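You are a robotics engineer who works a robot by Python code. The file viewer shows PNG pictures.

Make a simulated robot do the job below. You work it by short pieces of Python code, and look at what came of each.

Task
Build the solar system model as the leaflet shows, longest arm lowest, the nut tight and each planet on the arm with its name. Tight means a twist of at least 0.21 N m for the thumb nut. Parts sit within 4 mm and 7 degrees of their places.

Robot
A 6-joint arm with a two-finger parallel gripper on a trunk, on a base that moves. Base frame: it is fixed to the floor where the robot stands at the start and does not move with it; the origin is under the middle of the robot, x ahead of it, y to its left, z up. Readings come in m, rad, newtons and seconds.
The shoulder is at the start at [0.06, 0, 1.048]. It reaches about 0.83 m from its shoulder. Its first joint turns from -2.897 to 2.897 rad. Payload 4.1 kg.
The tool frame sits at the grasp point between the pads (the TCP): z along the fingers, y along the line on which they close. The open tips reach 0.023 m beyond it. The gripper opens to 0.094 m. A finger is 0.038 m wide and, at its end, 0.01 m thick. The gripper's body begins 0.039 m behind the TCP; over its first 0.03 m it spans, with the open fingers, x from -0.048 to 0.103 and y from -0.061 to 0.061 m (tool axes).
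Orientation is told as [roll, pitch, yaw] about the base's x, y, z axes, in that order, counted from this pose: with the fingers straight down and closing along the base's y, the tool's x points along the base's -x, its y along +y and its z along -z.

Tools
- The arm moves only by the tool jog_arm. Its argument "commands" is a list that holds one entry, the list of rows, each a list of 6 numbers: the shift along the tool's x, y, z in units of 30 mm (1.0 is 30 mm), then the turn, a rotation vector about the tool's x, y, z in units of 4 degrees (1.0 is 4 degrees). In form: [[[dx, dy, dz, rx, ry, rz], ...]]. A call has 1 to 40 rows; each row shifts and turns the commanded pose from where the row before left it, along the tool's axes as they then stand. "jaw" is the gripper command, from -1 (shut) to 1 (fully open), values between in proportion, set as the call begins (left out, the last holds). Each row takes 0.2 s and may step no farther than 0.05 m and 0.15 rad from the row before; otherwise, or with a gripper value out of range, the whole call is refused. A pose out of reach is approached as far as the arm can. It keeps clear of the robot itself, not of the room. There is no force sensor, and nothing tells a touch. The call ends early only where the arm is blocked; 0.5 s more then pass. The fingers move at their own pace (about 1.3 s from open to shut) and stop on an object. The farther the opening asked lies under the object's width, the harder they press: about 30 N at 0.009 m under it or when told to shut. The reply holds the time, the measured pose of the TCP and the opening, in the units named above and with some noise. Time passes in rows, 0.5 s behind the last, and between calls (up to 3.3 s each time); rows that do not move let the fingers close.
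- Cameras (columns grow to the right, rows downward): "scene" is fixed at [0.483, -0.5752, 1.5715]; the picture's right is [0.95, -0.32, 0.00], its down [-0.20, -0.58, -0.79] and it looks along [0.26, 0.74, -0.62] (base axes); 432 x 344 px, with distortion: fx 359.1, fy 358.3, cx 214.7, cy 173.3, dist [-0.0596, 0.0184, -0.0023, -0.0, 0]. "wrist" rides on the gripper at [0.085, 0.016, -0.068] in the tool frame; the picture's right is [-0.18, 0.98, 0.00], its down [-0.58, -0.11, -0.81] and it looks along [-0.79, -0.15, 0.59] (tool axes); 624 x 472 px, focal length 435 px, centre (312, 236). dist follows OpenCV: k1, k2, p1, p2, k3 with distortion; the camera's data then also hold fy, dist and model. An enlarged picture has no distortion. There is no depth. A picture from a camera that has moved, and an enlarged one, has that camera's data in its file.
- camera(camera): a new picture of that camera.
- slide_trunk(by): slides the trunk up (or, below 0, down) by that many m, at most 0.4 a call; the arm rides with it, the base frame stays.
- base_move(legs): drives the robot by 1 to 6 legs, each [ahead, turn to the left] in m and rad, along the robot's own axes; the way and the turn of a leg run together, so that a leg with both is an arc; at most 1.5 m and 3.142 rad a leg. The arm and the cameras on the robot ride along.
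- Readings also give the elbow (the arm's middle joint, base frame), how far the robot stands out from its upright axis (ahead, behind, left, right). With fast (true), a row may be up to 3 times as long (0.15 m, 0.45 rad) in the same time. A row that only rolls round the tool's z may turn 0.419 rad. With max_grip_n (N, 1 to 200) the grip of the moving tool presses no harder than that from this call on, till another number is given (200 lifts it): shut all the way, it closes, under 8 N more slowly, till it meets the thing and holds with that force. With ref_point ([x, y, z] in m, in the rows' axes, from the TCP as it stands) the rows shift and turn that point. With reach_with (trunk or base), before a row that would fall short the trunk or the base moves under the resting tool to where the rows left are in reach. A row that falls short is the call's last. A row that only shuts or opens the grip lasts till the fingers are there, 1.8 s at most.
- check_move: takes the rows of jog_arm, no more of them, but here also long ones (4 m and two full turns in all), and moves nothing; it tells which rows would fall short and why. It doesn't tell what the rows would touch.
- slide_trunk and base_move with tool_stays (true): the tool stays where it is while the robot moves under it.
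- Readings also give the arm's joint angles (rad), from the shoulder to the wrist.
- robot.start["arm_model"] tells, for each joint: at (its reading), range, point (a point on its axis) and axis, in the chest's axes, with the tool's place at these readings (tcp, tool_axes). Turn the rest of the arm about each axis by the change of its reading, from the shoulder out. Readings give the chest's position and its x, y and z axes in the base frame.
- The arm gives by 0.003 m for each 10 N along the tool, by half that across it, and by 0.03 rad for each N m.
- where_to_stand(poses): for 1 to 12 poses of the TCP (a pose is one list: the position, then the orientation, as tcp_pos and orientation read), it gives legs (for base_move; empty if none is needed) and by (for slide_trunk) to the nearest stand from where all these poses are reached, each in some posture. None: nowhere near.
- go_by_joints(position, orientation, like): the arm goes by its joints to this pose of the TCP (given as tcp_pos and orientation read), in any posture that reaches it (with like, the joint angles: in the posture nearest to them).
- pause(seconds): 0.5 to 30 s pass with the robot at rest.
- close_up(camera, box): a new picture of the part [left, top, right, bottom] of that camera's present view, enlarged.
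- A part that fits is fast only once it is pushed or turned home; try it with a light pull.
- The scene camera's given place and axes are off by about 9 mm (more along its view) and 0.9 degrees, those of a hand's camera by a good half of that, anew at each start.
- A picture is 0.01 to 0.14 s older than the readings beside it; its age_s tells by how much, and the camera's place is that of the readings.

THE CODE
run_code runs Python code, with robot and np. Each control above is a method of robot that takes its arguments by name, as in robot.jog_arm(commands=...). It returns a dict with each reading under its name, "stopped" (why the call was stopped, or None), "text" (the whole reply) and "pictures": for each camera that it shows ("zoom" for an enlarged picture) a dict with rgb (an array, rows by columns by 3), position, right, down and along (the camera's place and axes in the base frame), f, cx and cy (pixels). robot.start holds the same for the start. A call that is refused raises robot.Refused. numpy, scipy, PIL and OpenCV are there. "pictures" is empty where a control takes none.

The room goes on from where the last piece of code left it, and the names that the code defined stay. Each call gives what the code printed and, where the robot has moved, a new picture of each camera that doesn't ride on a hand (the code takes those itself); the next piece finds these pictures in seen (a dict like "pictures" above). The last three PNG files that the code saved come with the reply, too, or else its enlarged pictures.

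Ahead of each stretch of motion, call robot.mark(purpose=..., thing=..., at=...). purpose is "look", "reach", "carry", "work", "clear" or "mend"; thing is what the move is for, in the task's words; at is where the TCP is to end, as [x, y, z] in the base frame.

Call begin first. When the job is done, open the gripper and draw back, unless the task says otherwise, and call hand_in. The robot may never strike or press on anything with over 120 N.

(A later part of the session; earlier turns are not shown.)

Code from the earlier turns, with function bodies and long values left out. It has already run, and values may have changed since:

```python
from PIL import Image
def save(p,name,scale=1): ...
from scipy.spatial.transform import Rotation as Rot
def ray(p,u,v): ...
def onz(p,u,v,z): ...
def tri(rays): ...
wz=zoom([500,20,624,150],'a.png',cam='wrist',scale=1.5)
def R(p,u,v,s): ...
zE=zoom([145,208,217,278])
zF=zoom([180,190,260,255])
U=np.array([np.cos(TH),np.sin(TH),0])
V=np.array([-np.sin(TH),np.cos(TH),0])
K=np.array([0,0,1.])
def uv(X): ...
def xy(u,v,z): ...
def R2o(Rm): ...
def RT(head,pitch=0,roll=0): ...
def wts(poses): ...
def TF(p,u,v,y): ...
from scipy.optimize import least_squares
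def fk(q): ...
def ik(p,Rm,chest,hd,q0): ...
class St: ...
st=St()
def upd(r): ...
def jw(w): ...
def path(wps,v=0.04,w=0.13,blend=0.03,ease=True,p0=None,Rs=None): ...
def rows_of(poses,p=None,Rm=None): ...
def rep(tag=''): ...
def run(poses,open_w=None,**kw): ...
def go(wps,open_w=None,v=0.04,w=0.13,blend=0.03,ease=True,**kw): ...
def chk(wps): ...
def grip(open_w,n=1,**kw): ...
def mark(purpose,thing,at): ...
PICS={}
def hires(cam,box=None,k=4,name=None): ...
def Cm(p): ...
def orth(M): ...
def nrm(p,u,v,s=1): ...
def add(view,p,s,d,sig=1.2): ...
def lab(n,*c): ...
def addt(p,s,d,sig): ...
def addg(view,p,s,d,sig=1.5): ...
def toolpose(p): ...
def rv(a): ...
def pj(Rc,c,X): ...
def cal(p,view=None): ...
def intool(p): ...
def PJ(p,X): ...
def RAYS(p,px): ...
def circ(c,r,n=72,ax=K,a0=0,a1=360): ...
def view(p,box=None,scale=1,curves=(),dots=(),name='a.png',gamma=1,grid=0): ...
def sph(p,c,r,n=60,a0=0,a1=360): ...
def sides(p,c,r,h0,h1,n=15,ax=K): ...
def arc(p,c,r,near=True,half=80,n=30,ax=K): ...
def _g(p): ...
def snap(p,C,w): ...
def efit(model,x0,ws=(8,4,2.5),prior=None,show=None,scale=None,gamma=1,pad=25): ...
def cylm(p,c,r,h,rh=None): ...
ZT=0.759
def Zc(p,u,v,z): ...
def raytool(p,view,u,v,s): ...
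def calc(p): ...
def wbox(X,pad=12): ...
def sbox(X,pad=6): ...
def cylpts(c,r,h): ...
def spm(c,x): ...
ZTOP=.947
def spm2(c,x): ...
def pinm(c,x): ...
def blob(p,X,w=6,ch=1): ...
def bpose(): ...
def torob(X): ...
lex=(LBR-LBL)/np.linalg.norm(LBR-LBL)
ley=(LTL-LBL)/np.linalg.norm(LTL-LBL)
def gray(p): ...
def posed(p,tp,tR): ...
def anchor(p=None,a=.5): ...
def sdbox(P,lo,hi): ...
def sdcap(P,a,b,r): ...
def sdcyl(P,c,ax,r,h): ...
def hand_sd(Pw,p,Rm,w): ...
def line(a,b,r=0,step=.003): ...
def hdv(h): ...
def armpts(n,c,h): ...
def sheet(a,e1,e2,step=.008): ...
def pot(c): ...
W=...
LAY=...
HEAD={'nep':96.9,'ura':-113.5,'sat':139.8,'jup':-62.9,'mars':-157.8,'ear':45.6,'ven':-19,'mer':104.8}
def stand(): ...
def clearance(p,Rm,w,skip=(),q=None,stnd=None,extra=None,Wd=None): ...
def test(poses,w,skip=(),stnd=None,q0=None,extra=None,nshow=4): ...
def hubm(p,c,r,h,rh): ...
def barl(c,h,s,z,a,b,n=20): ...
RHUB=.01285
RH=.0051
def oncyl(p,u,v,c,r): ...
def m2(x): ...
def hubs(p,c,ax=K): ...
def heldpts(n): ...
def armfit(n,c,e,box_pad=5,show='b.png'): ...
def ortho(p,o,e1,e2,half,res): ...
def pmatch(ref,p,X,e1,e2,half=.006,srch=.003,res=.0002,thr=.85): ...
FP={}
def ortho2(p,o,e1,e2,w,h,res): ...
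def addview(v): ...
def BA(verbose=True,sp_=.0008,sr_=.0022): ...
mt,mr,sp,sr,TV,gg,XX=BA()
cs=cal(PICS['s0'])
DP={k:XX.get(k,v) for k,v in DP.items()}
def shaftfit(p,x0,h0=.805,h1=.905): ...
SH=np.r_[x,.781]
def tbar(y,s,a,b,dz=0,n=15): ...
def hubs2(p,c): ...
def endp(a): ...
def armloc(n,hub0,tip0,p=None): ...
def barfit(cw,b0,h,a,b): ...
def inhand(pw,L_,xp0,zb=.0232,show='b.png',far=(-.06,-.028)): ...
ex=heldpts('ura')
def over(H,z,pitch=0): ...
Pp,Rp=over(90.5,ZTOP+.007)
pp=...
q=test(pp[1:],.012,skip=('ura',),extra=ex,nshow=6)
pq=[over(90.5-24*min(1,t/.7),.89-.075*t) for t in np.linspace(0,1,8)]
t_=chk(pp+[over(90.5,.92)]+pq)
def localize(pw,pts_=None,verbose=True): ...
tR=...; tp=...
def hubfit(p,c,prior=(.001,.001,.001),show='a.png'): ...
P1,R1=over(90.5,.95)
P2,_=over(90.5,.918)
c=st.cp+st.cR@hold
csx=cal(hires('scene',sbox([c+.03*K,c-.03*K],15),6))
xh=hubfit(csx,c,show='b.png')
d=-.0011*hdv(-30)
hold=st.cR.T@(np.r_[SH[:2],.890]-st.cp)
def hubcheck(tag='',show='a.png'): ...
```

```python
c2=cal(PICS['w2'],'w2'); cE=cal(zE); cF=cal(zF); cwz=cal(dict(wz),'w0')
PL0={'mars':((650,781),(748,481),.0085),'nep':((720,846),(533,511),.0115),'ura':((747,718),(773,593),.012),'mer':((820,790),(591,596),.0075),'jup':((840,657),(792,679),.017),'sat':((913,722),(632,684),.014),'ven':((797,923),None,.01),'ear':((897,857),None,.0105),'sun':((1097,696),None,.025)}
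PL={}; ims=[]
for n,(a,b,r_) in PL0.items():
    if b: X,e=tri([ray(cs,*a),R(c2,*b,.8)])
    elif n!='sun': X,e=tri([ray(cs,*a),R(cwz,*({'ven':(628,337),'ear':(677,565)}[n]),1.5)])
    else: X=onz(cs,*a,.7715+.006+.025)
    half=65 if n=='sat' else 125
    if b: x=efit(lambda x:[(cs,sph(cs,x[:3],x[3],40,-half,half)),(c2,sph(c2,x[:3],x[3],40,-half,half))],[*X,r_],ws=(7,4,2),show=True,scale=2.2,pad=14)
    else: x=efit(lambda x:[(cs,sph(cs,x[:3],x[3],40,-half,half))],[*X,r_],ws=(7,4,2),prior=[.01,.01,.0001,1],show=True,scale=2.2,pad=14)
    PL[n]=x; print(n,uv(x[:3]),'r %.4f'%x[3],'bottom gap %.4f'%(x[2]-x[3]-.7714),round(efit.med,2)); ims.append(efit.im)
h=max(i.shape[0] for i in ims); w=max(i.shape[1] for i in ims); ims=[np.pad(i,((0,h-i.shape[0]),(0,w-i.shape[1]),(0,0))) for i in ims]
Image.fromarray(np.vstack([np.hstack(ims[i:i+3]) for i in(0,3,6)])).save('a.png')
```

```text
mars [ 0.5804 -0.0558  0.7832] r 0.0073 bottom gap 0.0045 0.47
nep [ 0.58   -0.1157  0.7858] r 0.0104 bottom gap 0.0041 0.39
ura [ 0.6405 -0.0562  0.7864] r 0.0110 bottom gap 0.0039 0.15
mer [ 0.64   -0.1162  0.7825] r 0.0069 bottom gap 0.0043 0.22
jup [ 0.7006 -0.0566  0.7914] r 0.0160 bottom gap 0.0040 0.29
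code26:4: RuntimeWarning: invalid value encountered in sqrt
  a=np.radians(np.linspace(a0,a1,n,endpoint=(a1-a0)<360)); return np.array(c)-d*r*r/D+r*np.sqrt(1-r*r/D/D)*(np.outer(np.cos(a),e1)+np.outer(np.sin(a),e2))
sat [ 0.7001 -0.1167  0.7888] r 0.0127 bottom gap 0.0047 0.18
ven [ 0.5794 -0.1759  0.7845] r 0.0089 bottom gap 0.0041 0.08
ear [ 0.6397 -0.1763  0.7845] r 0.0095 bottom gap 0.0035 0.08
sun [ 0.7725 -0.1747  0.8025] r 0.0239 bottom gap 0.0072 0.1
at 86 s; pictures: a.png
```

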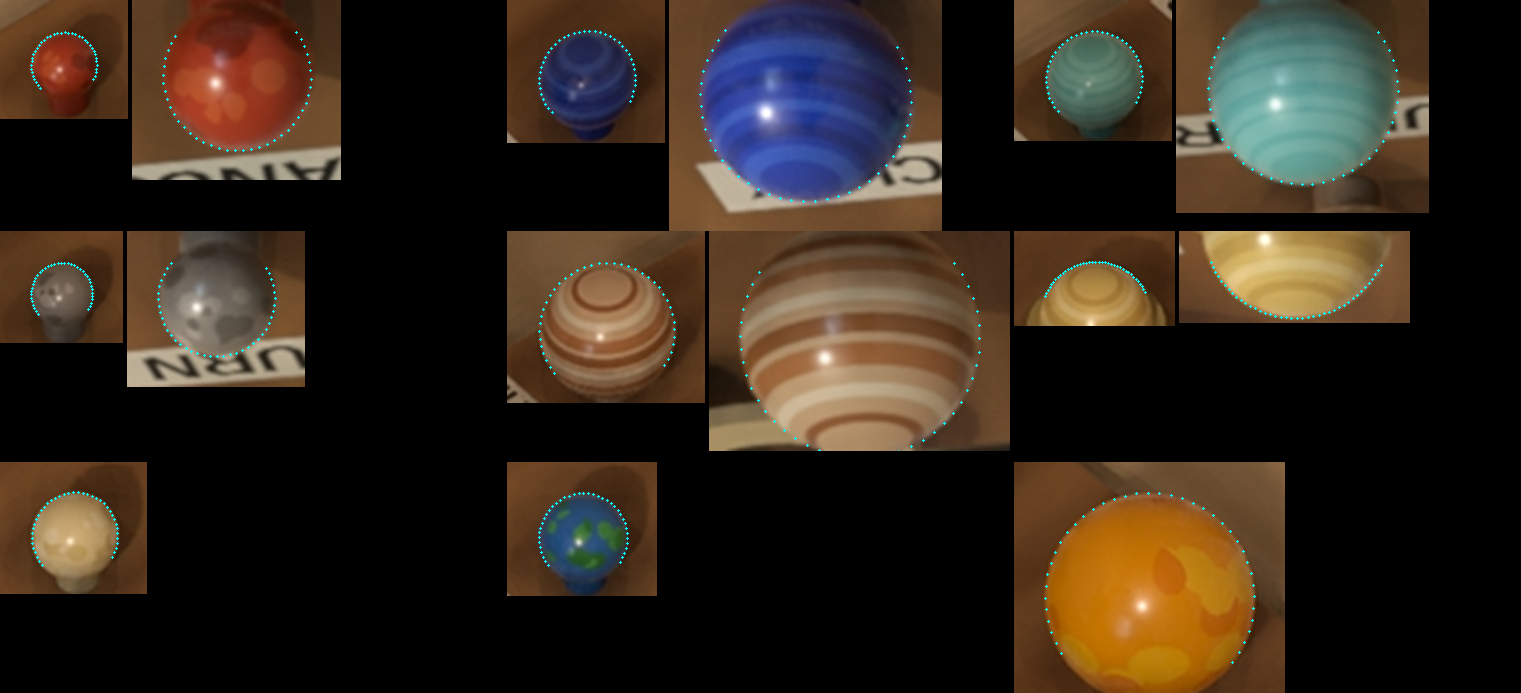

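```python
ZB=.7714
PL['sun'][:3]=onz(cs,*PJ(cs,PL['sun'][:3])[0],ZB+.004+.024); PL['sun'][3]=.024
for n,x in PL.items(): W['p_'+n]=np.array([np.r_[x[:3],x[3]+(.003 if n=='sat' else 0)]])
def lowest(p,Rm,w):
    return min((p+Rm@[a,b,.023])[2] for a in(-.019,.019) for b in(-w/2-.008,w/2+.008))
def search(c,r,Wd,Hs=range(-180,180,10),ps=range(-40,51,5),floor=ZB,top=5,gzs=(.015,.018),gxs=np.arange(-.014,.0141,.0035),extra_w=.008):
    P=np.vstack(list(Wd.values())); P=P[np.linalg.norm(P[:,:3]-c,axis=1)<.2]; out=[]; w=2*r+extra_w
    for H in Hs:
        for pt_ in ps:
            Rm=RT(H,pt_)
            for gz in gzs:
                for gx in gxs:
                    p=c-Rm@[gx,0,gz]
                    if lowest(p,Rm,w)<floor+.0015 or (p+Rm@[.11,0,-.07])[2]<.775: continue
                    d=min((v-P[:,3]).min() for v in hand_sd(P[:,:3],p,Rm,w).values()); out.append((round(float(d)*1e3,1),H,pt_,round(float(gx),4),gz))
    return sorted(out,reverse=True)[:top]
def droop(n,z,h,k=.03):
    P=armpts(n,np.r_[SH[:2],z],h); P[:,2]-=k*np.linalg.norm(P[:,:2]-SH[:2],axis=1); return P
for h in(-113.5,-116.5,-119):
    A={'ura':droop('ura',.815,h,.02),'jup':droop('jup',.843,HEAD['jup']),'mars':droop('mars',.857,HEAD['mars'])}
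    print(h,'mars',search(PL['mars'][:3],.0075,{**A,**{k:W['p_'+k] for k in('ura','nep','jup','sat')}},top=3))
    print(h,'ura',search(PL['ura'][:3],.011,{**A,**{k:W['p_'+k] for k in('nep',)}},top=3))
```

```text
-113.5 mars [(27.9, 140, -5, 0.014, 0.018), (27.9, -40, 5, -0.014, 0.018), (27.5, 130, -5, 0.014, 0.018)]
-113.5 ura [(9.0, -30, -15, 0.014, 0.018), (7.5, -20, -15, 0.014, 0.018), (6.5, -40, -15, 0.014, 0.018)]
-116.5 mars [(27.9, 140, -5, 0.014, 0.018), (27.9, -40, 5, -0.014, 0.018), (27.5, 130, -5, 0.014, 0.018)]
-116.5 ura [(15.9, -40, -15, 0.014, 0.018), (13.6, -40, -10, 0.014, 0.018), (12.7, -30, -15, 0.014, 0.018)]
-119 mars [(27.9, 140, -5, 0.014, 0.018), (27.9, -40, 5, -0.014, 0.018), (27.5, 130, -5, 0.014, 0.018)]
-119 ura [(20.1, -50, -15, 0.014, 0.018), (18.2, -50, -10, 0.014, 0.018), (18.0, -40, -10, 0.014, 0.018)]
at 86 s; pictures: none, as the robot has not moved
```

```python
for h in(-113.5,-115.5,-117.5):
    A={'ura':droop('ura',.815,h,.02),'jup':droop('jup',.843,HEAD['jup']),'mars':droop('mars',.857,HEAD['mars'])}
    gx=np.arange(-.012,.0121,.004)
    print(h,'mars',search(PL['mars'][:3],.0075,{**A,**{'p'+k:W['p_'+k] for k in('ura','nep','jup','sat')}},top=3,gxs=gx,gzs=(.014,.017)))
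    print(h,'ura',search(PL['ura'][:3],.011,{**A,**{'p'+k:W['p_'+k] for k in('nep',)}},top=3,gxs=gx,gzs=(.014,.017)))
```

```text
-113.5 mars [(15.8, 150, -10, 0.004, 0.017), (15.1, 0, 45, 0.012, 0.017), (15.0, 150, -5, 0.012, 0.017)]
-113.5 ura [(3.8, -20, -10, 0.012, 0.017), (3.1, -30, -15, 0.008, 0.017), (2.9, -20, -15, 0.008, 0.017)]
-115.5 mars [(11.8, 0, 45, 0.012, 0.017), (10.9, 160, -10, 0.004, 0.017), (10.4, 0, 40, 0.012, 0.017)]
-115.5 ura [(9.5, -30, -15, 0.008, 0.017), (9.4, -30, -10, 0.012, 0.017), (8.2, -40, -10, 0.012, 0.017)]
-117.5 mars [(8.9, 10, 45, 0.012, 0.017), (7.8, 10, 40, 0.012, 0.017), (7.8, -170, -40, -0.012, 0.017)]
-117.5 ura [(14.8, -40, -10, 0.012, 0.017), (13.1, -40, -15, 0.008, 0.017), (12.5, -30, -15, 0.008, 0.017)]
at 86 s; pictures: none, as the robot has not moved
```

```python
HEAD['ura']=-115.7
ts=np.array([.08,.2,.34,.48,.62,.75,.86,.94,.985,1.])
pq=[over(90.5-26.2*min(1,(lambda s:s*s*(3-2*s))(min(1,t/.8))),.89-(.89-.8152)*t) for t in ts]
run(pq)
p=cal(hires('scene',[135,140,215,235],4)); c=st.cp+st.cR@hold; view(p,scale=2.2,curves=[circ(c,RHUB,24),circ(np.r_[SH[:2],.801],RHUB,24)],gamma=.7)
pw=hires('wrist',[150,0,460,330],2,'w25'); save(pw,'b.png')
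```

```text
t 88.0 uv [ 0.638  -0.0026  0.8386] err mm [-0.5 -0.4  0.7] mrad [ 3.9 -2.2 -2.2] open 0.0121 q [ 0.941  0.325  0.     2.419  0.009  0.396 -1.609] stop None
at 88 s; pictures: scene, a.png, b.png
```

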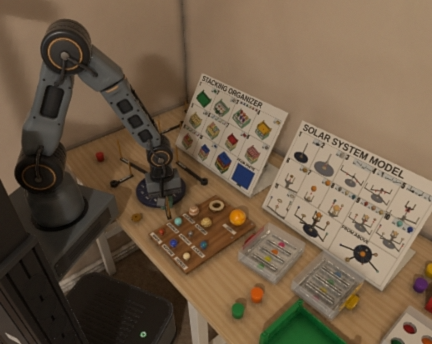

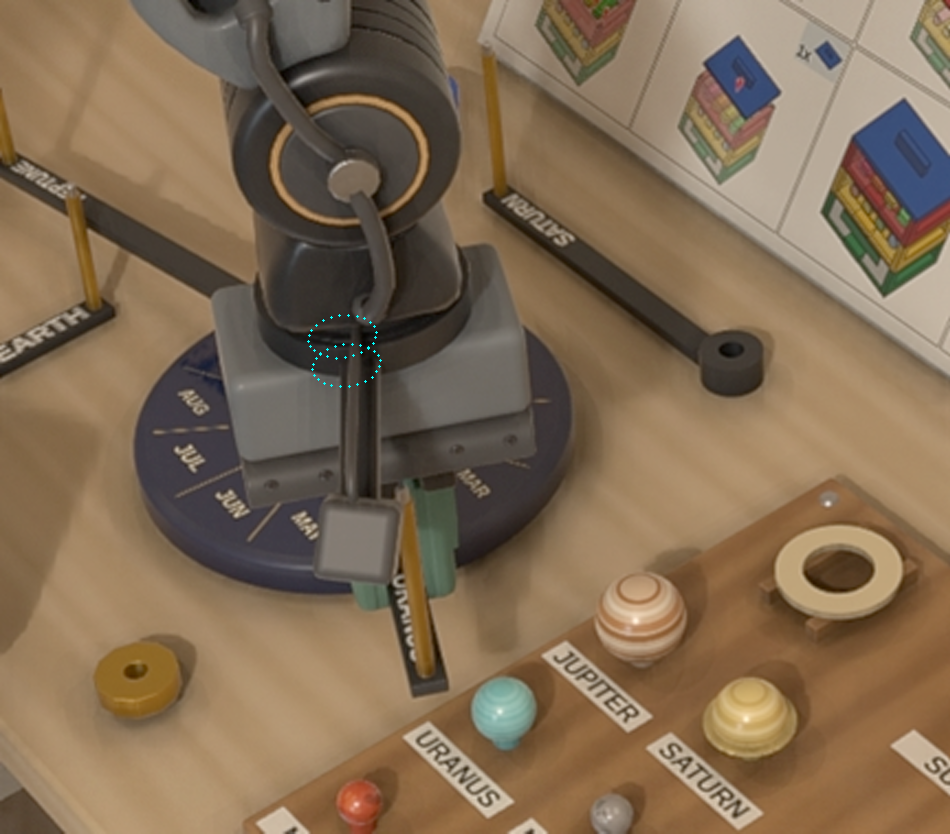

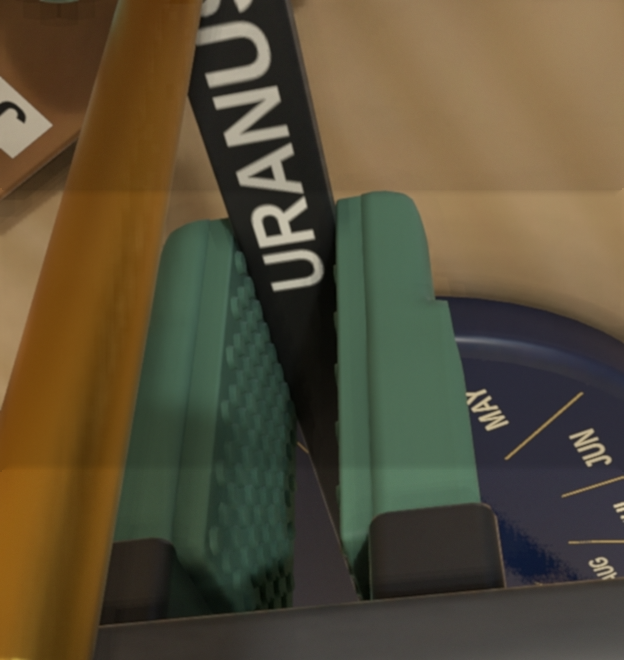

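```python
go([(st.cp-.001*K,st.cR)])
mark('clear','Uranus arm',st.cp+.1*K)
grip(.034)
W['ura']=droop('ura',.815,HEAD['ura']); W['nep']=droop('nep',.801,HEAD['nep'],.04)
W['ring']=np.c_[circ(xy(.768,-.062,.781),.021,20),np.full(20,.004)]
LAY['sat']=(xy(.8342,.0531,ZT),89.7); W['sat']=armpts('sat',*LAY['sat'])
def barpose(hb,h,d,pitch=0,dz=.0002,flip=False):
    Rm=RT(h-180+(180 if flip else 0),pitch); tipc=hb+hdv(h)*d+K*(dz+.0175*abs(np.sin(np.radians(pitch)))); return tipc-Rm[:,2]*.023,Rm
Ps,Rs=barpose(*LAY['sat'],.09,-8)
pp=path([(st.cp+.09*K,st.cR),(xy(.70,-.01,.95),RT(35)),(xy(.80,.05,.935),RT(-30,-4)),(Ps+.10*K,RT(-84,-8)),(Ps+.06*K,Rs)],blend=.02,w=.14)
q=test(pp,.036,nshow=6); test(path([(Ps,Rs)],p0=Ps+.06*K,Rs=Rs,v=.015),.036,q0=q,nshow=6)
hold=Rs.T@(LAY['sat'][0]-Ps); P=W['sat'].copy(); P[:,:3]=(P[:,:3]-Ps)@Rs
test([over(-40.2,z,-8) for z in np.linspace(.955,.829,6)],.03,skip=('sat',),extra=P[P[:,0]>hold[0]+.025],nshow=5)
A={'sat':droop('sat',.829,HEAD['sat']),'nep':W['nep'],'mars':droop('mars',.857,HEAD['mars'])}
print(search(xy(.592,.2547,ZT+.009),.013,A,Hs=[-20,-10,2,12,22,162,172,182,192,202],ps=range(-20,21,5),floor=ZT+.0005,gzs=(.016,.018),top=8))
```

```text
t 88.6 uv [ 0.6383 -0.0035  0.8377] err mm [-0.2 -1.3  0.8] mrad [ 5.9 -2.3 -2.2] open 0.0121 q [ 0.942  0.326  0.     2.417  0.012  0.394 -1.614] stop None
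 t 89.6 uv [ 0.6382 -0.0036  0.8378] err mm [-0.4 -1.3  0.9] mrad [-2.9  2.2 -3.2] open 0.0339 q [ 0.937  0.332  0.     2.417 -0.007  0.393 -1.592] stop None
n 24 ikerr 0.0000 qend [0.5  0.65 0.   1.79 0.21 0.71 1.37] min|q6| 0.46 q4 1.78..2.42 maxstep 0.17 [(20.1, 'ura', 'finger', 0), (32.6, 'nut', 'plate', 0), (44.0, 'p_ura', 'finger', 0), (46.9, 'sat', 'finger', 22), (50.1, 'p_jup', 'finger', 0), (51.5, 'disc', 'finger', 23)]
n 6 ikerr 0.0000 qend [0.5  0.79 0.   1.77 0.25 0.6  1.33] min|q6| 0.60 q4 1.77..1.79 maxstep 0.03 [(11.0, 'sat', 'finger', 4), (19.4, 'disc', 'finger', 5), (31.6, 'leaflet', 'finger', 5), (32.6, 'nut', 'plate', 0), (74.3, 'shaft', 'fore', 5), (74.4, 'blue', 'cam', 5)]
n 6 ikerr 0.0000 qend [0.37 0.24 0.   2.49 0.2  0.52 0.61] min|q6| 0.52 q4 2.39..2.49 maxstep 0.09 [(11.7, 'ura', 'held', 5), (19.5, 'shaft', 'held', 1), (20.3, 'nep', 'held', 5), (32.6, 'nut', 'plate', 0), (54.0, 'disc', 'held', 5)]
[(0.6, 202, 20, 0.014, 0.018), (0.6, 22, -20, -0.014, 0.018), (-2.0, 192, 20, 0.014, 0.018), (-2.0, 12, -20, -0.014, 0.018), (-2.9, 202, 15, 0.014, 0.018), (-2.9, 22, -15, -0.014, 0.018), (-3.5, 202, 0, -0.014, 0.018), (-3.5, 202, 0, -0.014, 0.016)]
at 90 s; pictures: scene
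```

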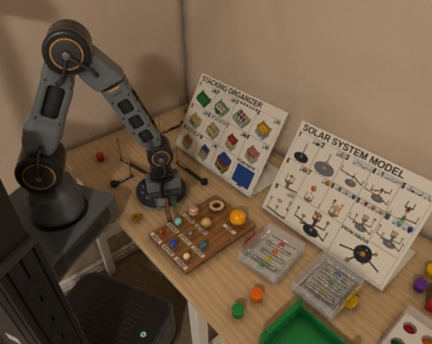

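```python
LAY['ear']=(xy(.592,.2546,ZT),3.0); W['ear']=armpts('ear',*LAY['ear'])
for h in (139.8,143):
  for pt_,d in((0,.038),(5,.043),(8,.047)):
    Pe,Re=barpose(*LAY['ear'],d,pt_,flip=True); Wd=dict(W,sat=droop('sat',.829,h),mars=droop('mars',.857,HEAD['mars']))
    q,e=ik(Pe,Re,*stand(),np.array([0,.3,0,2.3,0,.5,0])); print(h,pt_,d,round(e,4),np.round(q,2),clearance(Pe,Re,.028,q=q,Wd=Wd)[:4])
HEAD['sat']=143
mark('reach','Saturn arm',Ps); run(pp,open_w=.036)
pw=hires('wrist',[130,0,460,330],3,'w26'); anchor(pw,.6); cw=calc(pw); save(pw,'a.png',.9)
xw=efit(lambda x:hubm(cw,x,.0129,.014,RH)+[(cw,arc(cw,x,.0129,True,70))],LAY['sat'][0]+.014*K,ws=(14,6,2.5),show='b.png',gamma=.6); print('hub',uv(xw),uv(LAY['sat'][0]),efit.med)
```

```text
139.8 0 0.038 0.0 [ 0.01  0.51  0.    2.44 -0.    0.19  0.39] [(1.9, 'ear', 'box'), (2.6, 'sat', 'housing'), (20.3, 'nep', 'finger'), (32.6, 'nut', 'plate')]
139.8 5 0.043 0.0 [-0.01  0.5   0.    2.48 -0.37  0.1   0.77] [(1.9, 'sat', 'housing'), (4.9, 'ear', 'housing'), (18.3, 'nep', 'finger'), (32.6, 'nut', 'plate')]
139.8 8 0.047 0.0 [-0.02  0.49  0.    2.49 -1.09  0.06  1.51] [(2.2, 'sat', 'housing'), (4.9, 'ear', 'housing'), (15.9, 'nep', 'finger'), (32.6, 'nut', 'plate')]
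143 0 0.038 0.0 [ 0.01  0.51  0.    2.44 -0.    0.19  0.39] [(1.9, 'ear', 'box'), (9.6, 'sat', 'housing'), (20.3, 'nep', 'finger'), (32.6, 'nut', 'plate')]
143 5 0.043 0.0 [-0.01  0.5   0.    2.48 -0.37  0.1   0.77] [(4.9, 'ear', 'housing'), (9.0, 'sat', 'housing'), (18.3, 'nep', 'finger'), (32.6, 'nut', 'plate')]
143 8 0.047 0.0 [-0.02  0.49  0.    2.49 -1.09  0.06  1.51] [(4.9, 'ear', 'housing'), (9.2, 'sat', 'housing'), (15.9, 'nep', 'finger'), (32.6, 'nut', 'plate')]
 t 94.8 uv [0.8345 0.1393 0.8432] err mm [-0.2 -0.6 -1.2] mrad [3.1 1.3 2.1] open 0.0358 q [0.503 0.651 0.    1.794 0.216 0.714 1.367] stop None
hub [0.8331 0.0525 0.7734] [0.8342 0.0531 0.759 ] 0.16904142191653743
at 95 s; pictures: scene, a.png, b.png
```

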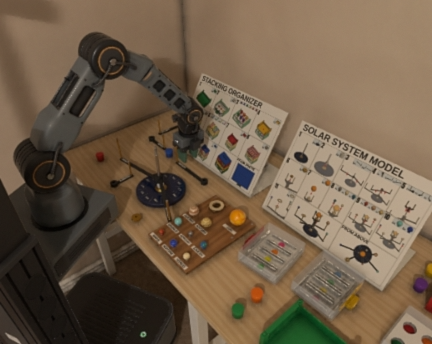

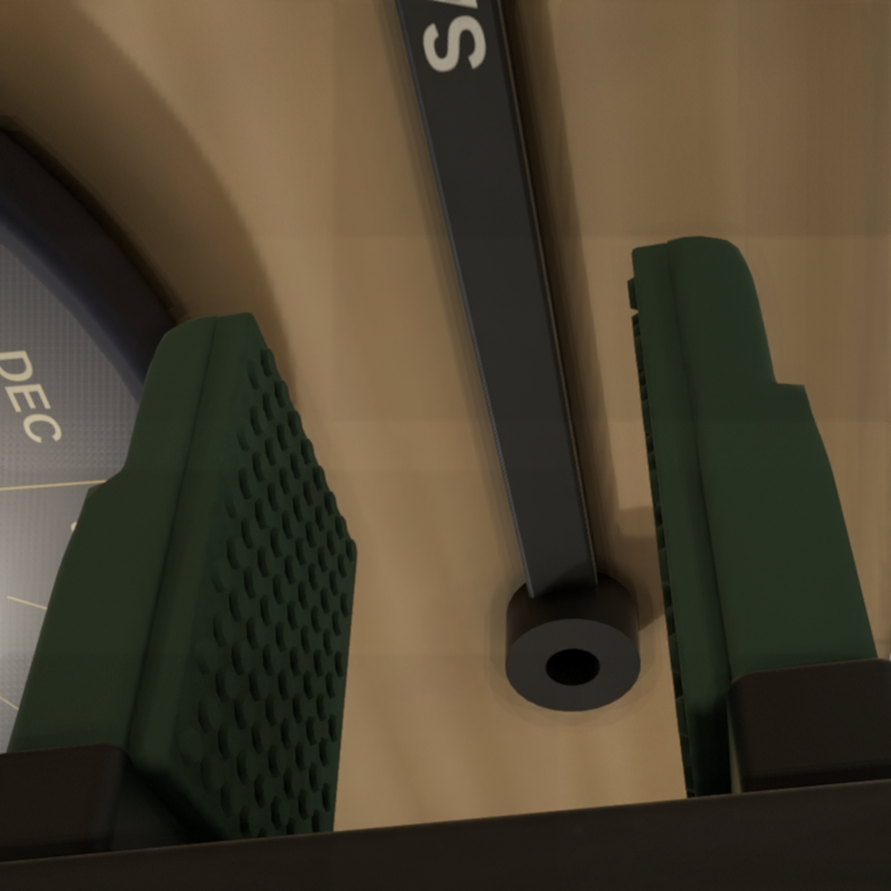

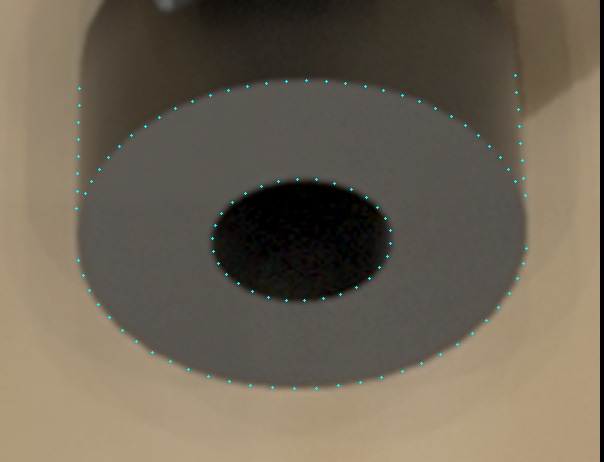

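```python
hbw=xw-.014*K; y=barfit(cw,hbw,89.7,.02,.10); print(y)
Ps,Rs=barpose(hbw,y[0],.09,-8,-.0002)
go([(Ps+.03*K,Rs),(Ps,Rs)],v=.018,blend=.01)
grip(0,max_grip_n=40)
pw=hires('wrist',[130,0,460,330],3,'w27'); save(pw,'a.png',.9); print(uv(toolpose(pw)[0]-st.cp))
ps=cal(hires('scene',[160,135,232,192],6,'s27')); view(ps,scale=2.5,name='b.png',gamma=.7,curves=[np.array([st.cp+st.cR@[x_,y_,.023] for x_ in (-.019,0,.019) for y_ in(-.012,.012)])])
x=efit(lambda x:hubs(ps,np.r_[x,.7732]),hbw[:2]); print('scene hub in tool',st.cR.T@(np.r_[x,ZT]-st.cp),'planned',st.cR.T@(hbw-st.cp))
```

```text
[89.5655 -0.0005  0.0062]
 t 96.3 uv [0.8332 0.1378 0.7863] err mm [-0.6 -1.5  1.9] mrad [3.1 1.3 6.4] open 0.0358 q [0.506 0.785 0.    1.778 0.251 0.6   1.316] stop None
 t 97.2 uv [0.8341 0.1387 0.7869] err mm [ 0.3 -0.6  2.5] mrad [ 1.3  0.5 -2.6] open 0.0118 q [0.506 0.782 0.    1.778 0.253 0.6   1.325] stop None
[-0.0028  0.0013  0.0004]
scene hub in tool [-0.0888  0.0001  0.0132] planned [-0.0894  0.      0.0127]
at 97 s; pictures: scene, a.png, b.png
```

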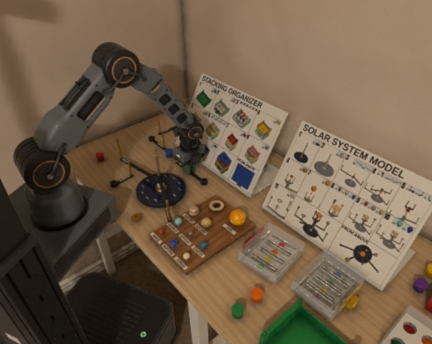

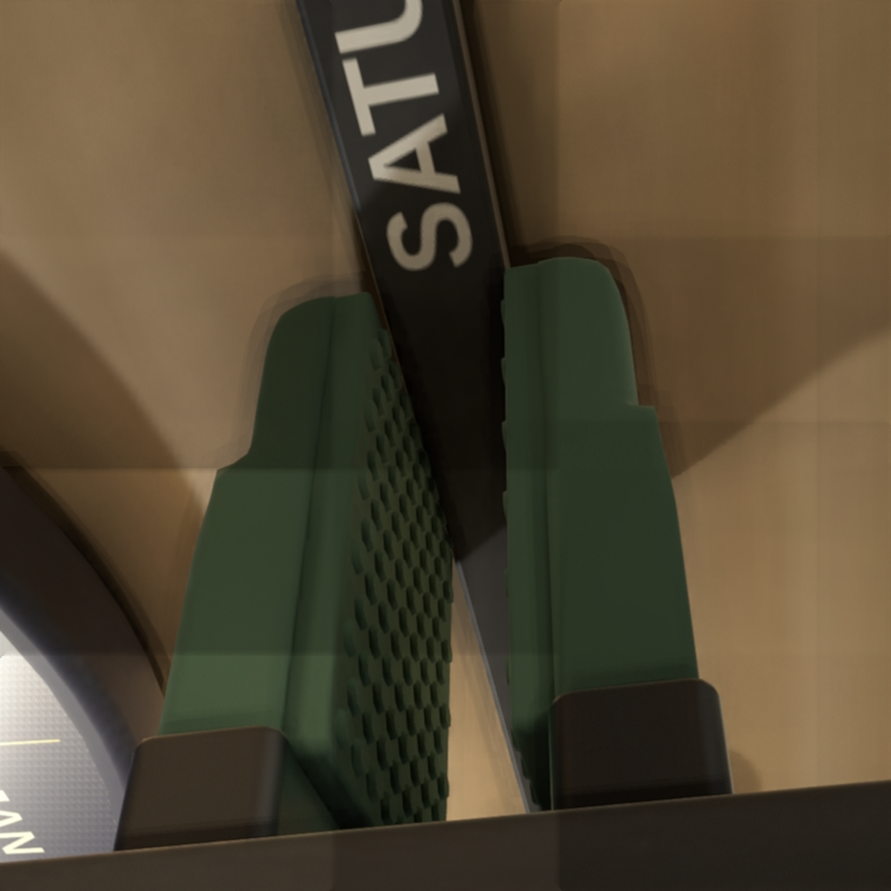

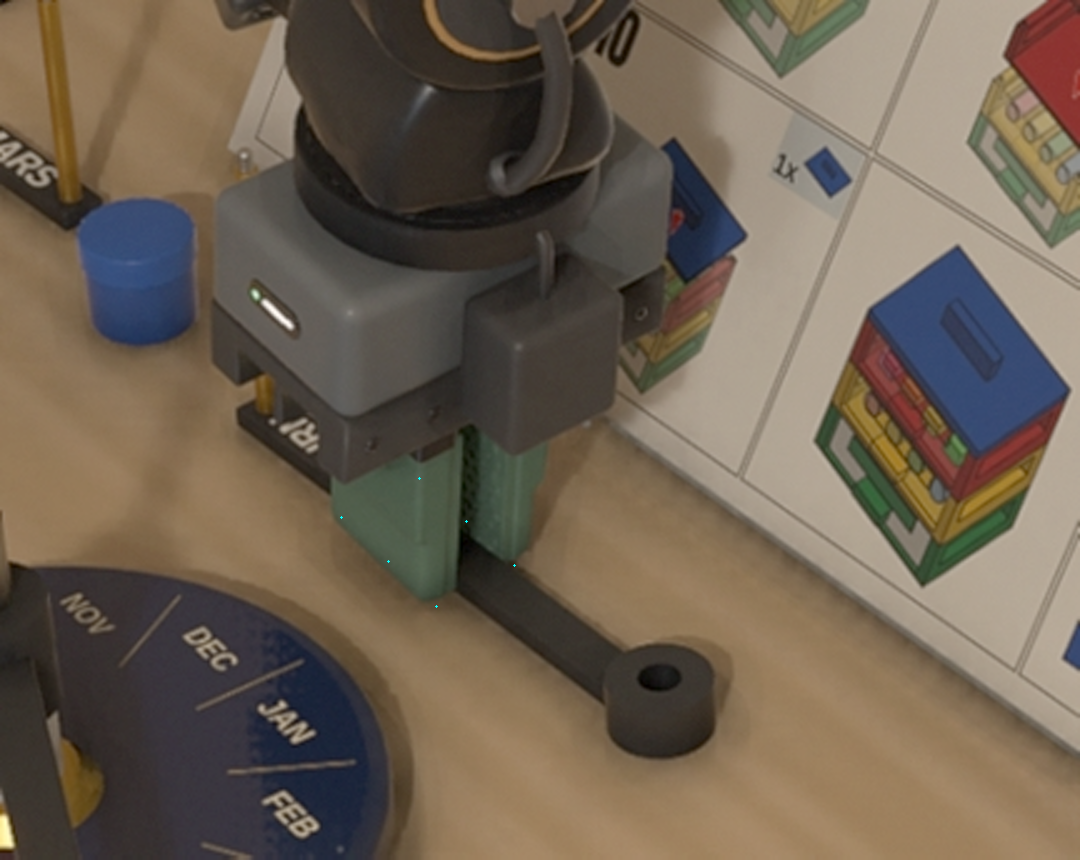

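```python
hold=np.array([-.0892,.0003,.0138]); W['sat']=armpts('sat',st.cp+st.cR@hold,89.6); ex=heldpts('sat')
Pp,Rp=over(HEAD['sat']-180,ZTOP+.007,-8)
pp=path([(st.cp+.06*K-.004*U,st.cR),(xy(.775,.165,.975),RT(-72,-8)),(Pp+.007*K+.03*U,RT(-44,-8)),(Pp,Rp)],blend=.02)
q=test(pp[1:],.012,skip=('sat',),extra=ex,nshow=5)
mark('carry','Saturn arm',over(-37,.829,-8)[0]); run(pp)
pw=hires('wrist',[0,0,624,300],2,'w28'); save(pw,'b.png'); tp,tR=localize(pw); c=tp+tR@hold; print('hub by hand',uv(c-SH))
csx=cal(hires('scene',sbox([c+.03*K,c-.04*K,c+hdv(143)*.156,c+hdv(143)*.156+.083*K],8),6,'s28')); e=tR@Rp.T@hdv(143); k_=tR@Rp.T@K
view(csx,scale=2.,curves=[circ(c+.014*K,RHUB,24),circ(c,RHUB,24),line(c+e*.156,c+e*.156+.0823*k_,0,.01)[:,:3]],gamma=.7)
```

```text
n 11 ikerr 0.0000 qend [ 0.38 -0.14  0.    2.4   0.11  0.99  0.66] min|q6| 0.69 q4 1.82..2.40 maxstep 0.11 [(7.4, 'shaft', 'held', 10), (32.6, 'nut', 'plate', 0), (48.7, 'blue', 'held', 0), (51.6, 'disc', 'finger', 0), (71.0, 'leaflet', 'finger', 0)]
 t 100.1 uv [0.6286 0.1703 0.9804] err mm [0.6 0.2 0.3] mrad [-2.3  3.  -1.8] open 0.0119 q [ 0.389 -0.138  0.     2.398  0.108  0.991  0.654] stop None
localize n 14 med 0.49 vs commanded [0.5429 0.1017 0.3726] [-0.3152  0.6979 -2.1664]
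hub by hand [ 0.0004 -0.      0.1733]
at 100 s; pictures: scene, b.png, a.png
```

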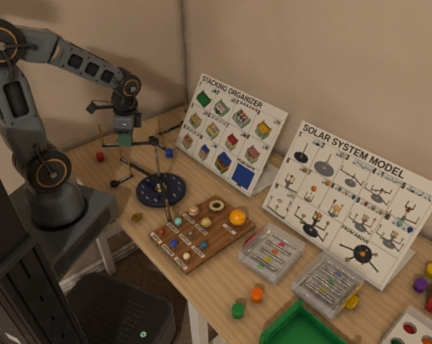

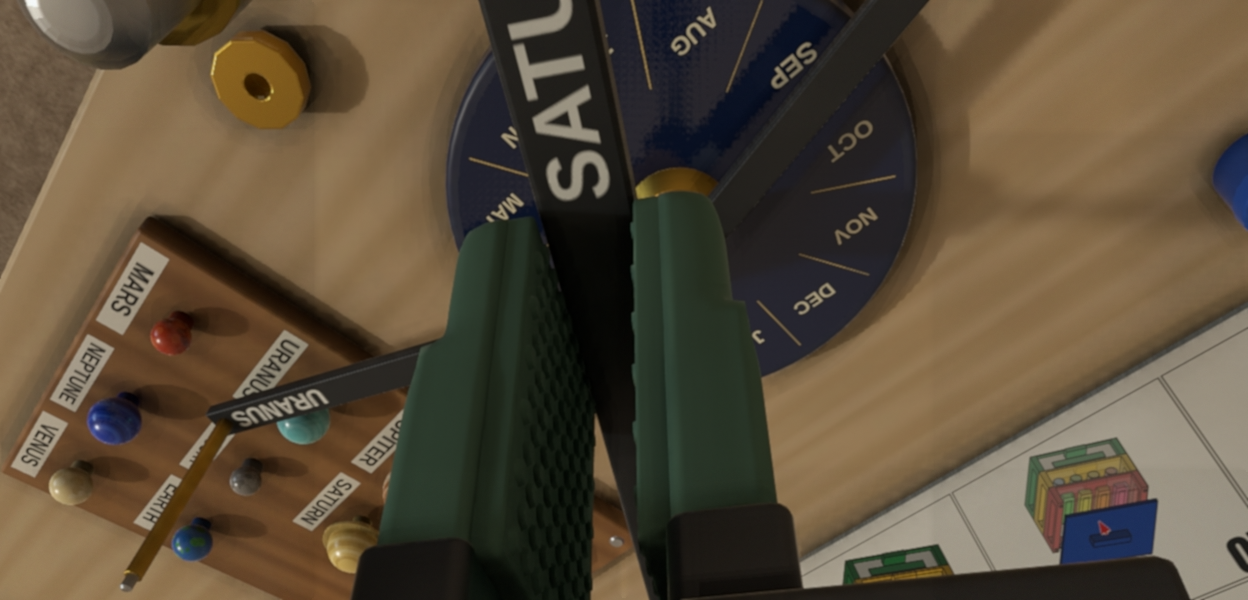

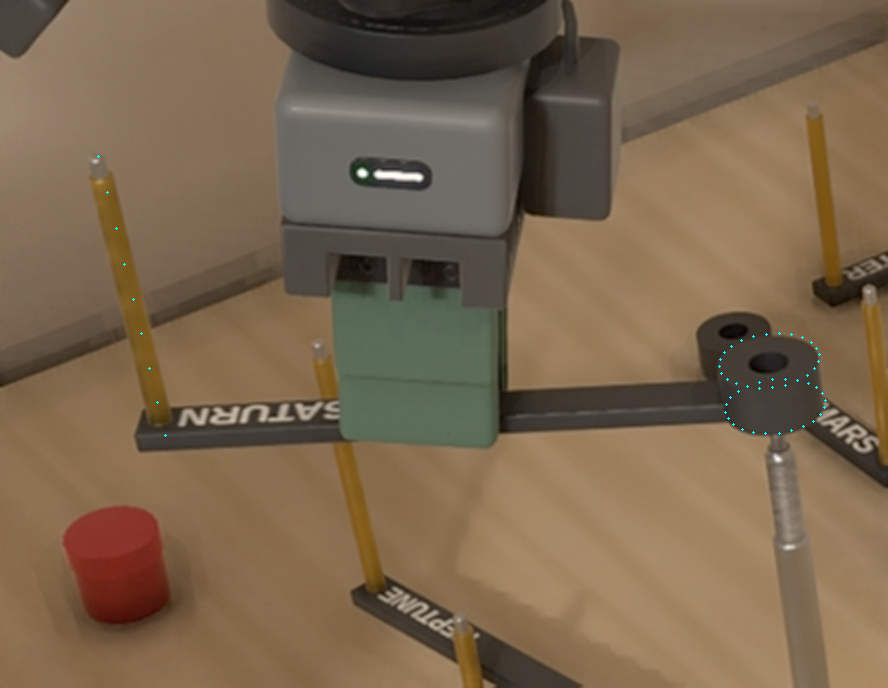

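```python
def thread_down(H,pitch,c,csx,tp,tR,zs=(.918,.893)):
    global hold
    xh=hubfit(csx,c,show=None); s0=shaftfit(csx,SH,.885,.905); print('hub by scene',uv(xh-SH)*1e3,'shaft',s0*1e3)
    st.cp,st.cR=tp,tR; hold=st.cR.T@(xh-st.cp)
    P1,R1=over(H,.95,pitch); P2,_=over(H,zs[0],pitch); d=s0*hdv(-30)
    go([(P1+d,R1),(P2+d,R1)],v=.012,blend=.002)
    c=st.cp+st.cR@hold; p=cal(hires('scene',sbox([c+.03*K,c-.03*K],15),6)); xh=hubfit(p,c,show='b.png'); lat=(xh-SH)@hdv(-30)-s0; print('hub by scene',uv(xh-SH)*1e3,'lateral',lat*1e3)
    if abs(lat)>.0014 or xh[2]-zs[0]>.003: print('check!'); return
    d=-lat*hdv(-30)
    go([(st.cp+d-.004*K,st.cR),(st.cp+d+(zs[1]-zs[0])*K,st.cR)],v=.008,blend=.002)
    hold=st.cR.T@(np.r_[SH[:2],zs[1]]-st.cp); hubcheck()
thread_down(HEAD['sat']-180,-8,c,csx,tp,tR)
```

```text
hub by scene [  0.0365   0.0149 172.7671] shaft -0.17264885674205932
 t 101.4 uv [0.6257 0.169  0.9453] err mm [-2.5 -1.1  0.7] mrad [-3.5  2.3  7.4] open 0.0119 q [ 0.387 -0.059  0.     2.449  0.119  0.864  0.63 ] stop None
hub by scene [ -1.2393   0.4961 136.9132] lateral -1.1486066025908637
 t 102.6 uv [0.6282 0.1687 0.922 ] err mm [-1.1 -0.9  2.4] mrad [-1.6  1.8  7.1] open 0.0119 q [0.391 0.012 0.    2.466 0.129 0.777 0.613] stop None
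shaft moved -0.07
at 103 s; pictures: scene, b.png, a.png
```

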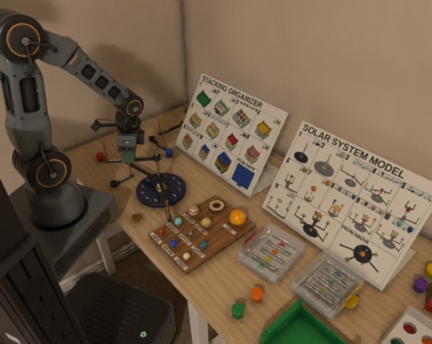

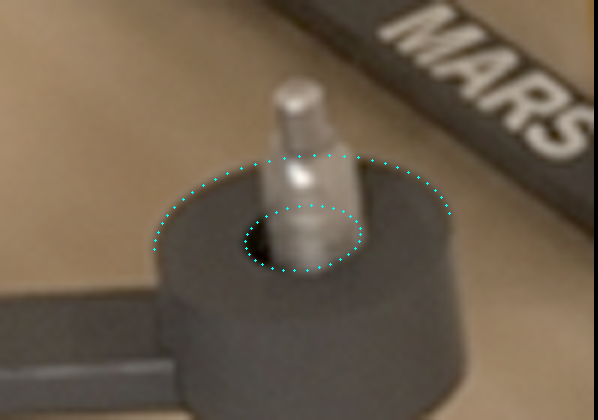

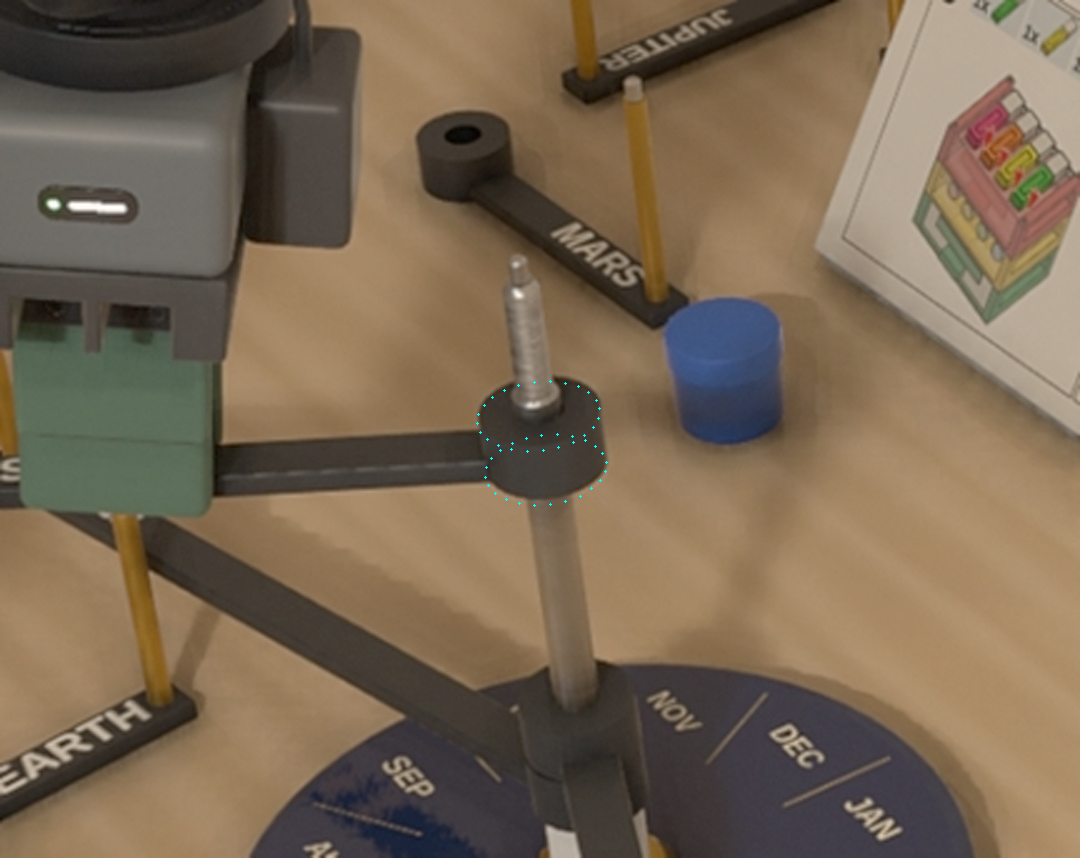

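```python
hold=st.cR.T@(np.r_[SH[:2],.8942]-st.cp); c=st.cp+st.cR@hold
go([(st.cp+(.8292-c[2])*K,st.cR)],v=.014)
def stackview(name='a.png',n=8):
    p=cal(hires('scene',sbox([SH,np.r_[SH[:2],.95]],8),6)); view(p,scale=2.5,curves=[arc(p,np.r_[SH[:2],.801+.014*i],RHUB,True,60,6) for i in range(n+1)],gamma=.55,name=name); return p
p=stackview(n=3)
```

```text
t 104.4 uv [0.6287 0.1684 0.8569] err mm [-0.5 -1.1  2.3] mrad [-1.6 -2.3  7. ] open 0.0119 q [0.389 0.223 0.    2.498 0.173 0.531 0.557] stop None
at 104 s; pictures: scene, a.png
```

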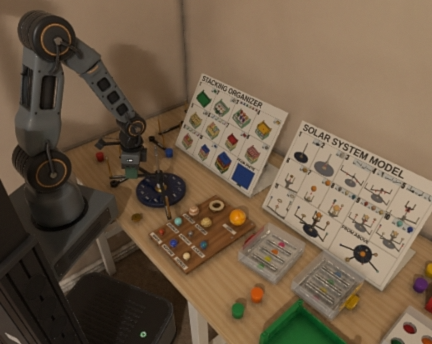

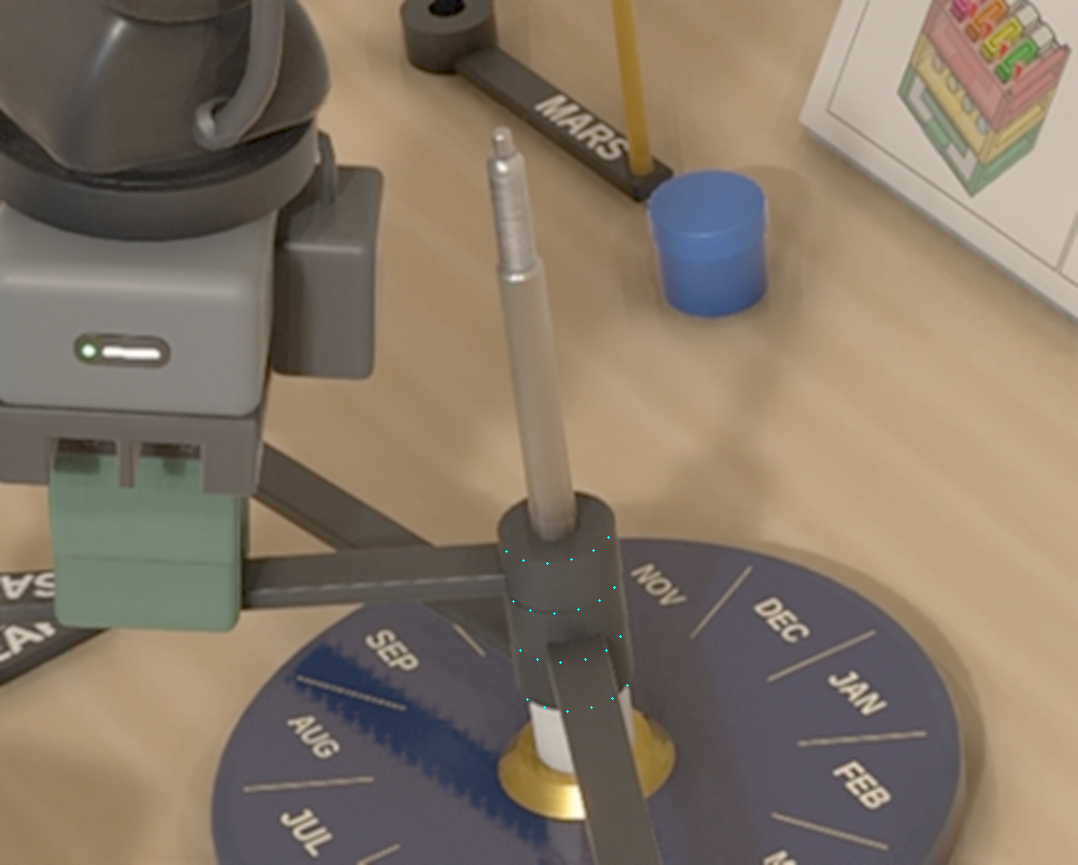

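```python
mark('clear','Saturn arm',st.cp+.1*K)
grip(.034)
W['sat']=droop('sat',.829,HEAD['sat']); LAY['jup']=(xy(1.0196,.4233,ZT),178.6); W['jup']=armpts('jup',*LAY['jup'])
Pj,Rj=barpose(*LAY['jup'],.06,8)
pp=path([(st.cp+.085*K,st.cR),(xy(.70,.25,.955),RT(-28,-3)),(xy(.88,.385,.905),RT(-6,6)),(Pj+.085*K,Rj),(Pj+.06*K,Rj)],blend=.02,w=.14)
q=test(pp,.036,nshow=6); test(path([(Pj,Rj)],p0=Pj+.06*K,Rs=Rj,v=.015),.036,q0=q,nshow=6)
```

```text
t 105.3 uv [0.6287 0.1684 0.8568] err mm [-0.5 -1.1  2.2] mrad [-1.6 -2.3  7. ] open 0.0339 q [0.387 0.223 0.    2.499 0.173 0.531 0.557] stop None
n 16 ikerr 0.0000 qend [-0.02  1.19  0.    0.75 -0.08  1.07  0.54] min|q6| 0.60 q4 0.75..2.49 maxstep 0.25 [(19.9, 'sat', 'finger', 0), (21.0, 'mer', 'finger', 15), (21.9, 'shaft', 'box', 0), (26.0, 'jup', 'finger', 12), (32.7, 'nut', 'plate', 0), (50.7, 'nep', 'finger', 0)]
n 6 ikerr 0.0000 qend [-0.02  1.31  0.    0.71 -0.08  1.    0.54] min|q6| 1.00 q4 0.71..0.75 maxstep 0.03 [(10.9, 'mer', 'housing', 5), (11.0, 'jup', 'finger', 4), (32.7, 'nut', 'plate', 0), (56.0, 'mars', 'cam', 5), (65.7, 'leaflet', 'housing', 0), (85.3, 'sat', 'plate', 0)]
at 105 s; pictures: scene
```

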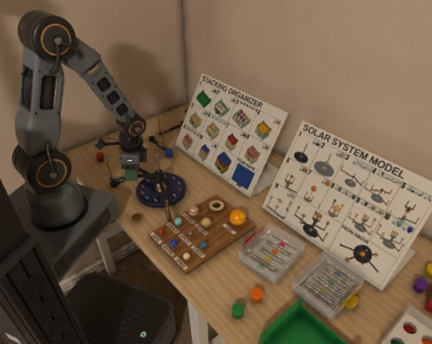

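```python
mark('reach','Jupiter arm',Pj); run(pp,open_w=.036)
pw=hires('wrist',[0,0,470,330],3,'w29'); anchor(pw,.6); cw=calc(pw); save(pw,'a.png',.8)
def hubw(cw,c,show='b.png'): return efit(lambda x:hubm(cw,x,.0129,.014,RH)+[(cw,arc(cw,x,.0129,True,70))],c+.014*K,ws=(14,6,2.5),show=show,gamma=.6)-.014*K
hbw=hubw(cw,LAY['jup'][0]); y=barfit(cw,hbw,178.6,.02,.06); print('hub',uv(hbw),uv(LAY['jup'][0]),y)
```

```text
t 109.1 uv [0.952  0.4245 0.844 ] err mm [-4.4 -0.3 -0.4] mrad [-1.7 -1.1  6.2] open 0.0358 q [-0.023  1.169  0.     0.798 -0.079  1.054  0.538] stop None
hub [1.0197 0.4228 0.7593] [1.0196 0.4233 0.759 ] [178.6113  -0.0001   0.0065]
at 109 s; pictures: scene, a.png, b.png
```

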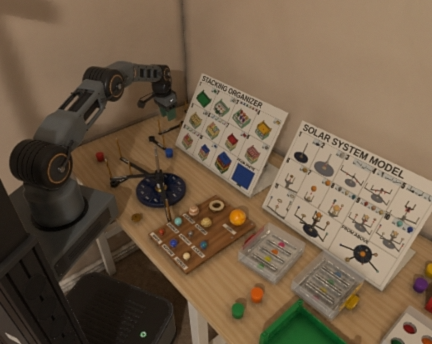

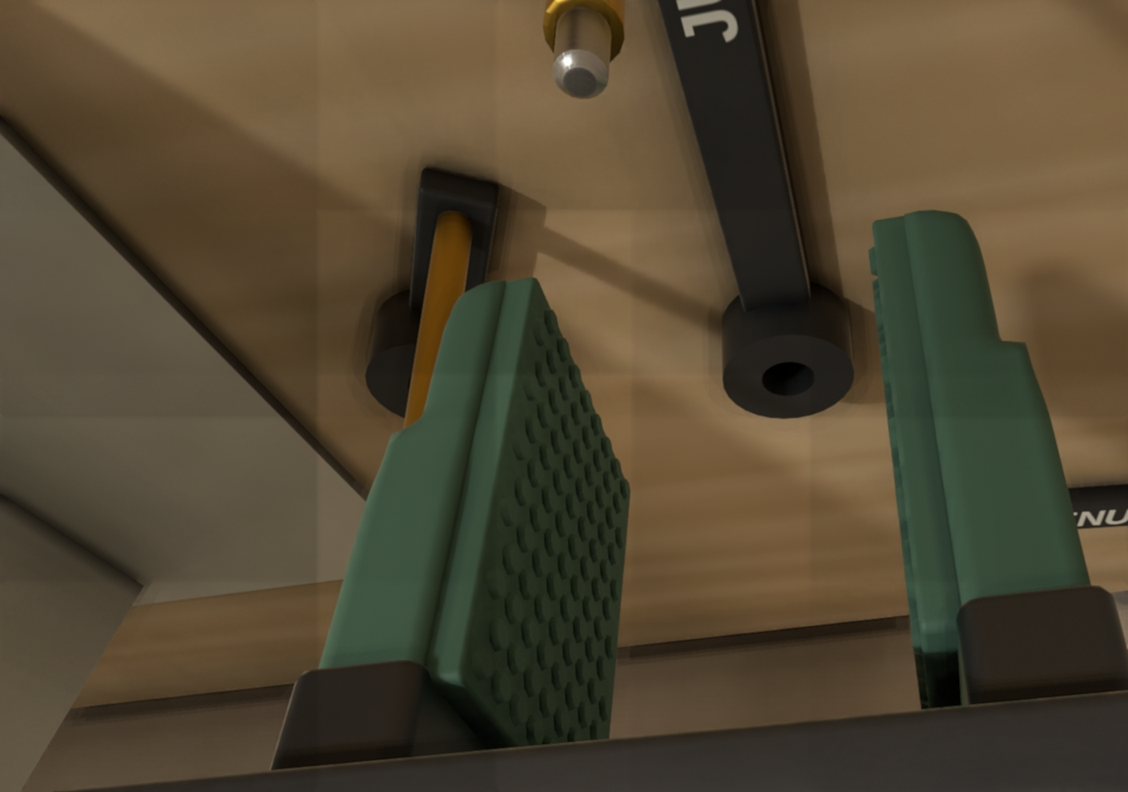

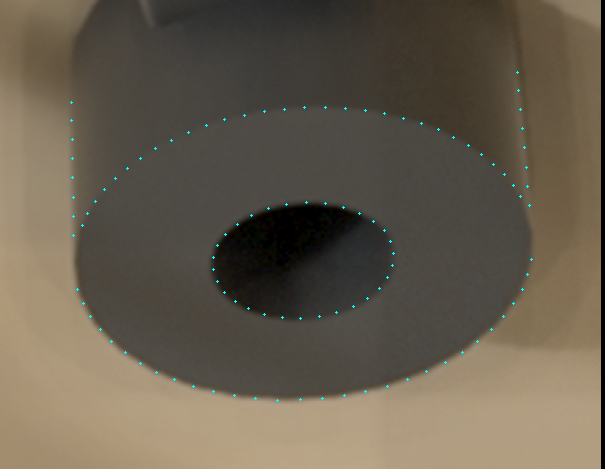

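```python
Pj,Rj=barpose(hbw,y[0],.06,8,-.0007)
go([(Pj+.03*K,Rj),(Pj,Rj)],v=.018,blend=.01)
grip(0,max_grip_n=40)
pw=hires('wrist',[130,0,460,330],3,'w30'); save(pw,'a.png',.9); print(uv(toolpose(pw)[0]-st.cp))
ps=cal(hires('scene',[125,100,197,145],6,'s30')); view(ps,scale=2.5,name='b.png',gamma=.7,curves=[np.array([st.cp+st.cR@[x_,y_,.023] for x_ in (-.019,0,.019) for y_ in(-.012,)]),np.array([st.cp+st.cR@gg[11:14]])])
print('planned',st.cR.T@(hbw-st.cp))
cw=calc(pw); yp=efit(lambda y:[(cw,s) for s in sides(cw,np.r_[y[:2],ZT],.003,.03,.058,20)],(hbw+hdv(178.6)*.115)[:2],ws=(30,12,4)); print('post',uv(np.r_[yp,0])-uv(hbw))
```

```text
t 110.3 uv [0.9571 0.423  0.7857] err mm [ 0.6 -1.3  1.9] mrad [-1.  -2.9  6. ] open 0.0358 q [-0.017  1.306  0.     0.716 -0.08   0.998  0.538] stop None
 t 111.3 uv [0.9559 0.4242 0.7855] err mm [-0.6 -0.1  1.7] mrad [ 0.8 -2.2 -2.7] open 0.0116 q [-0.017  1.3    0.     0.728 -0.082  0.991  0.546] stop None
[ 0.0001 -0.0014  0.0006]
planned [-0.0592  0.      0.0331]
post [-0.1161  0.0029 -0.7593]
at 111 s; pictures: scene, a.png, b.png
```

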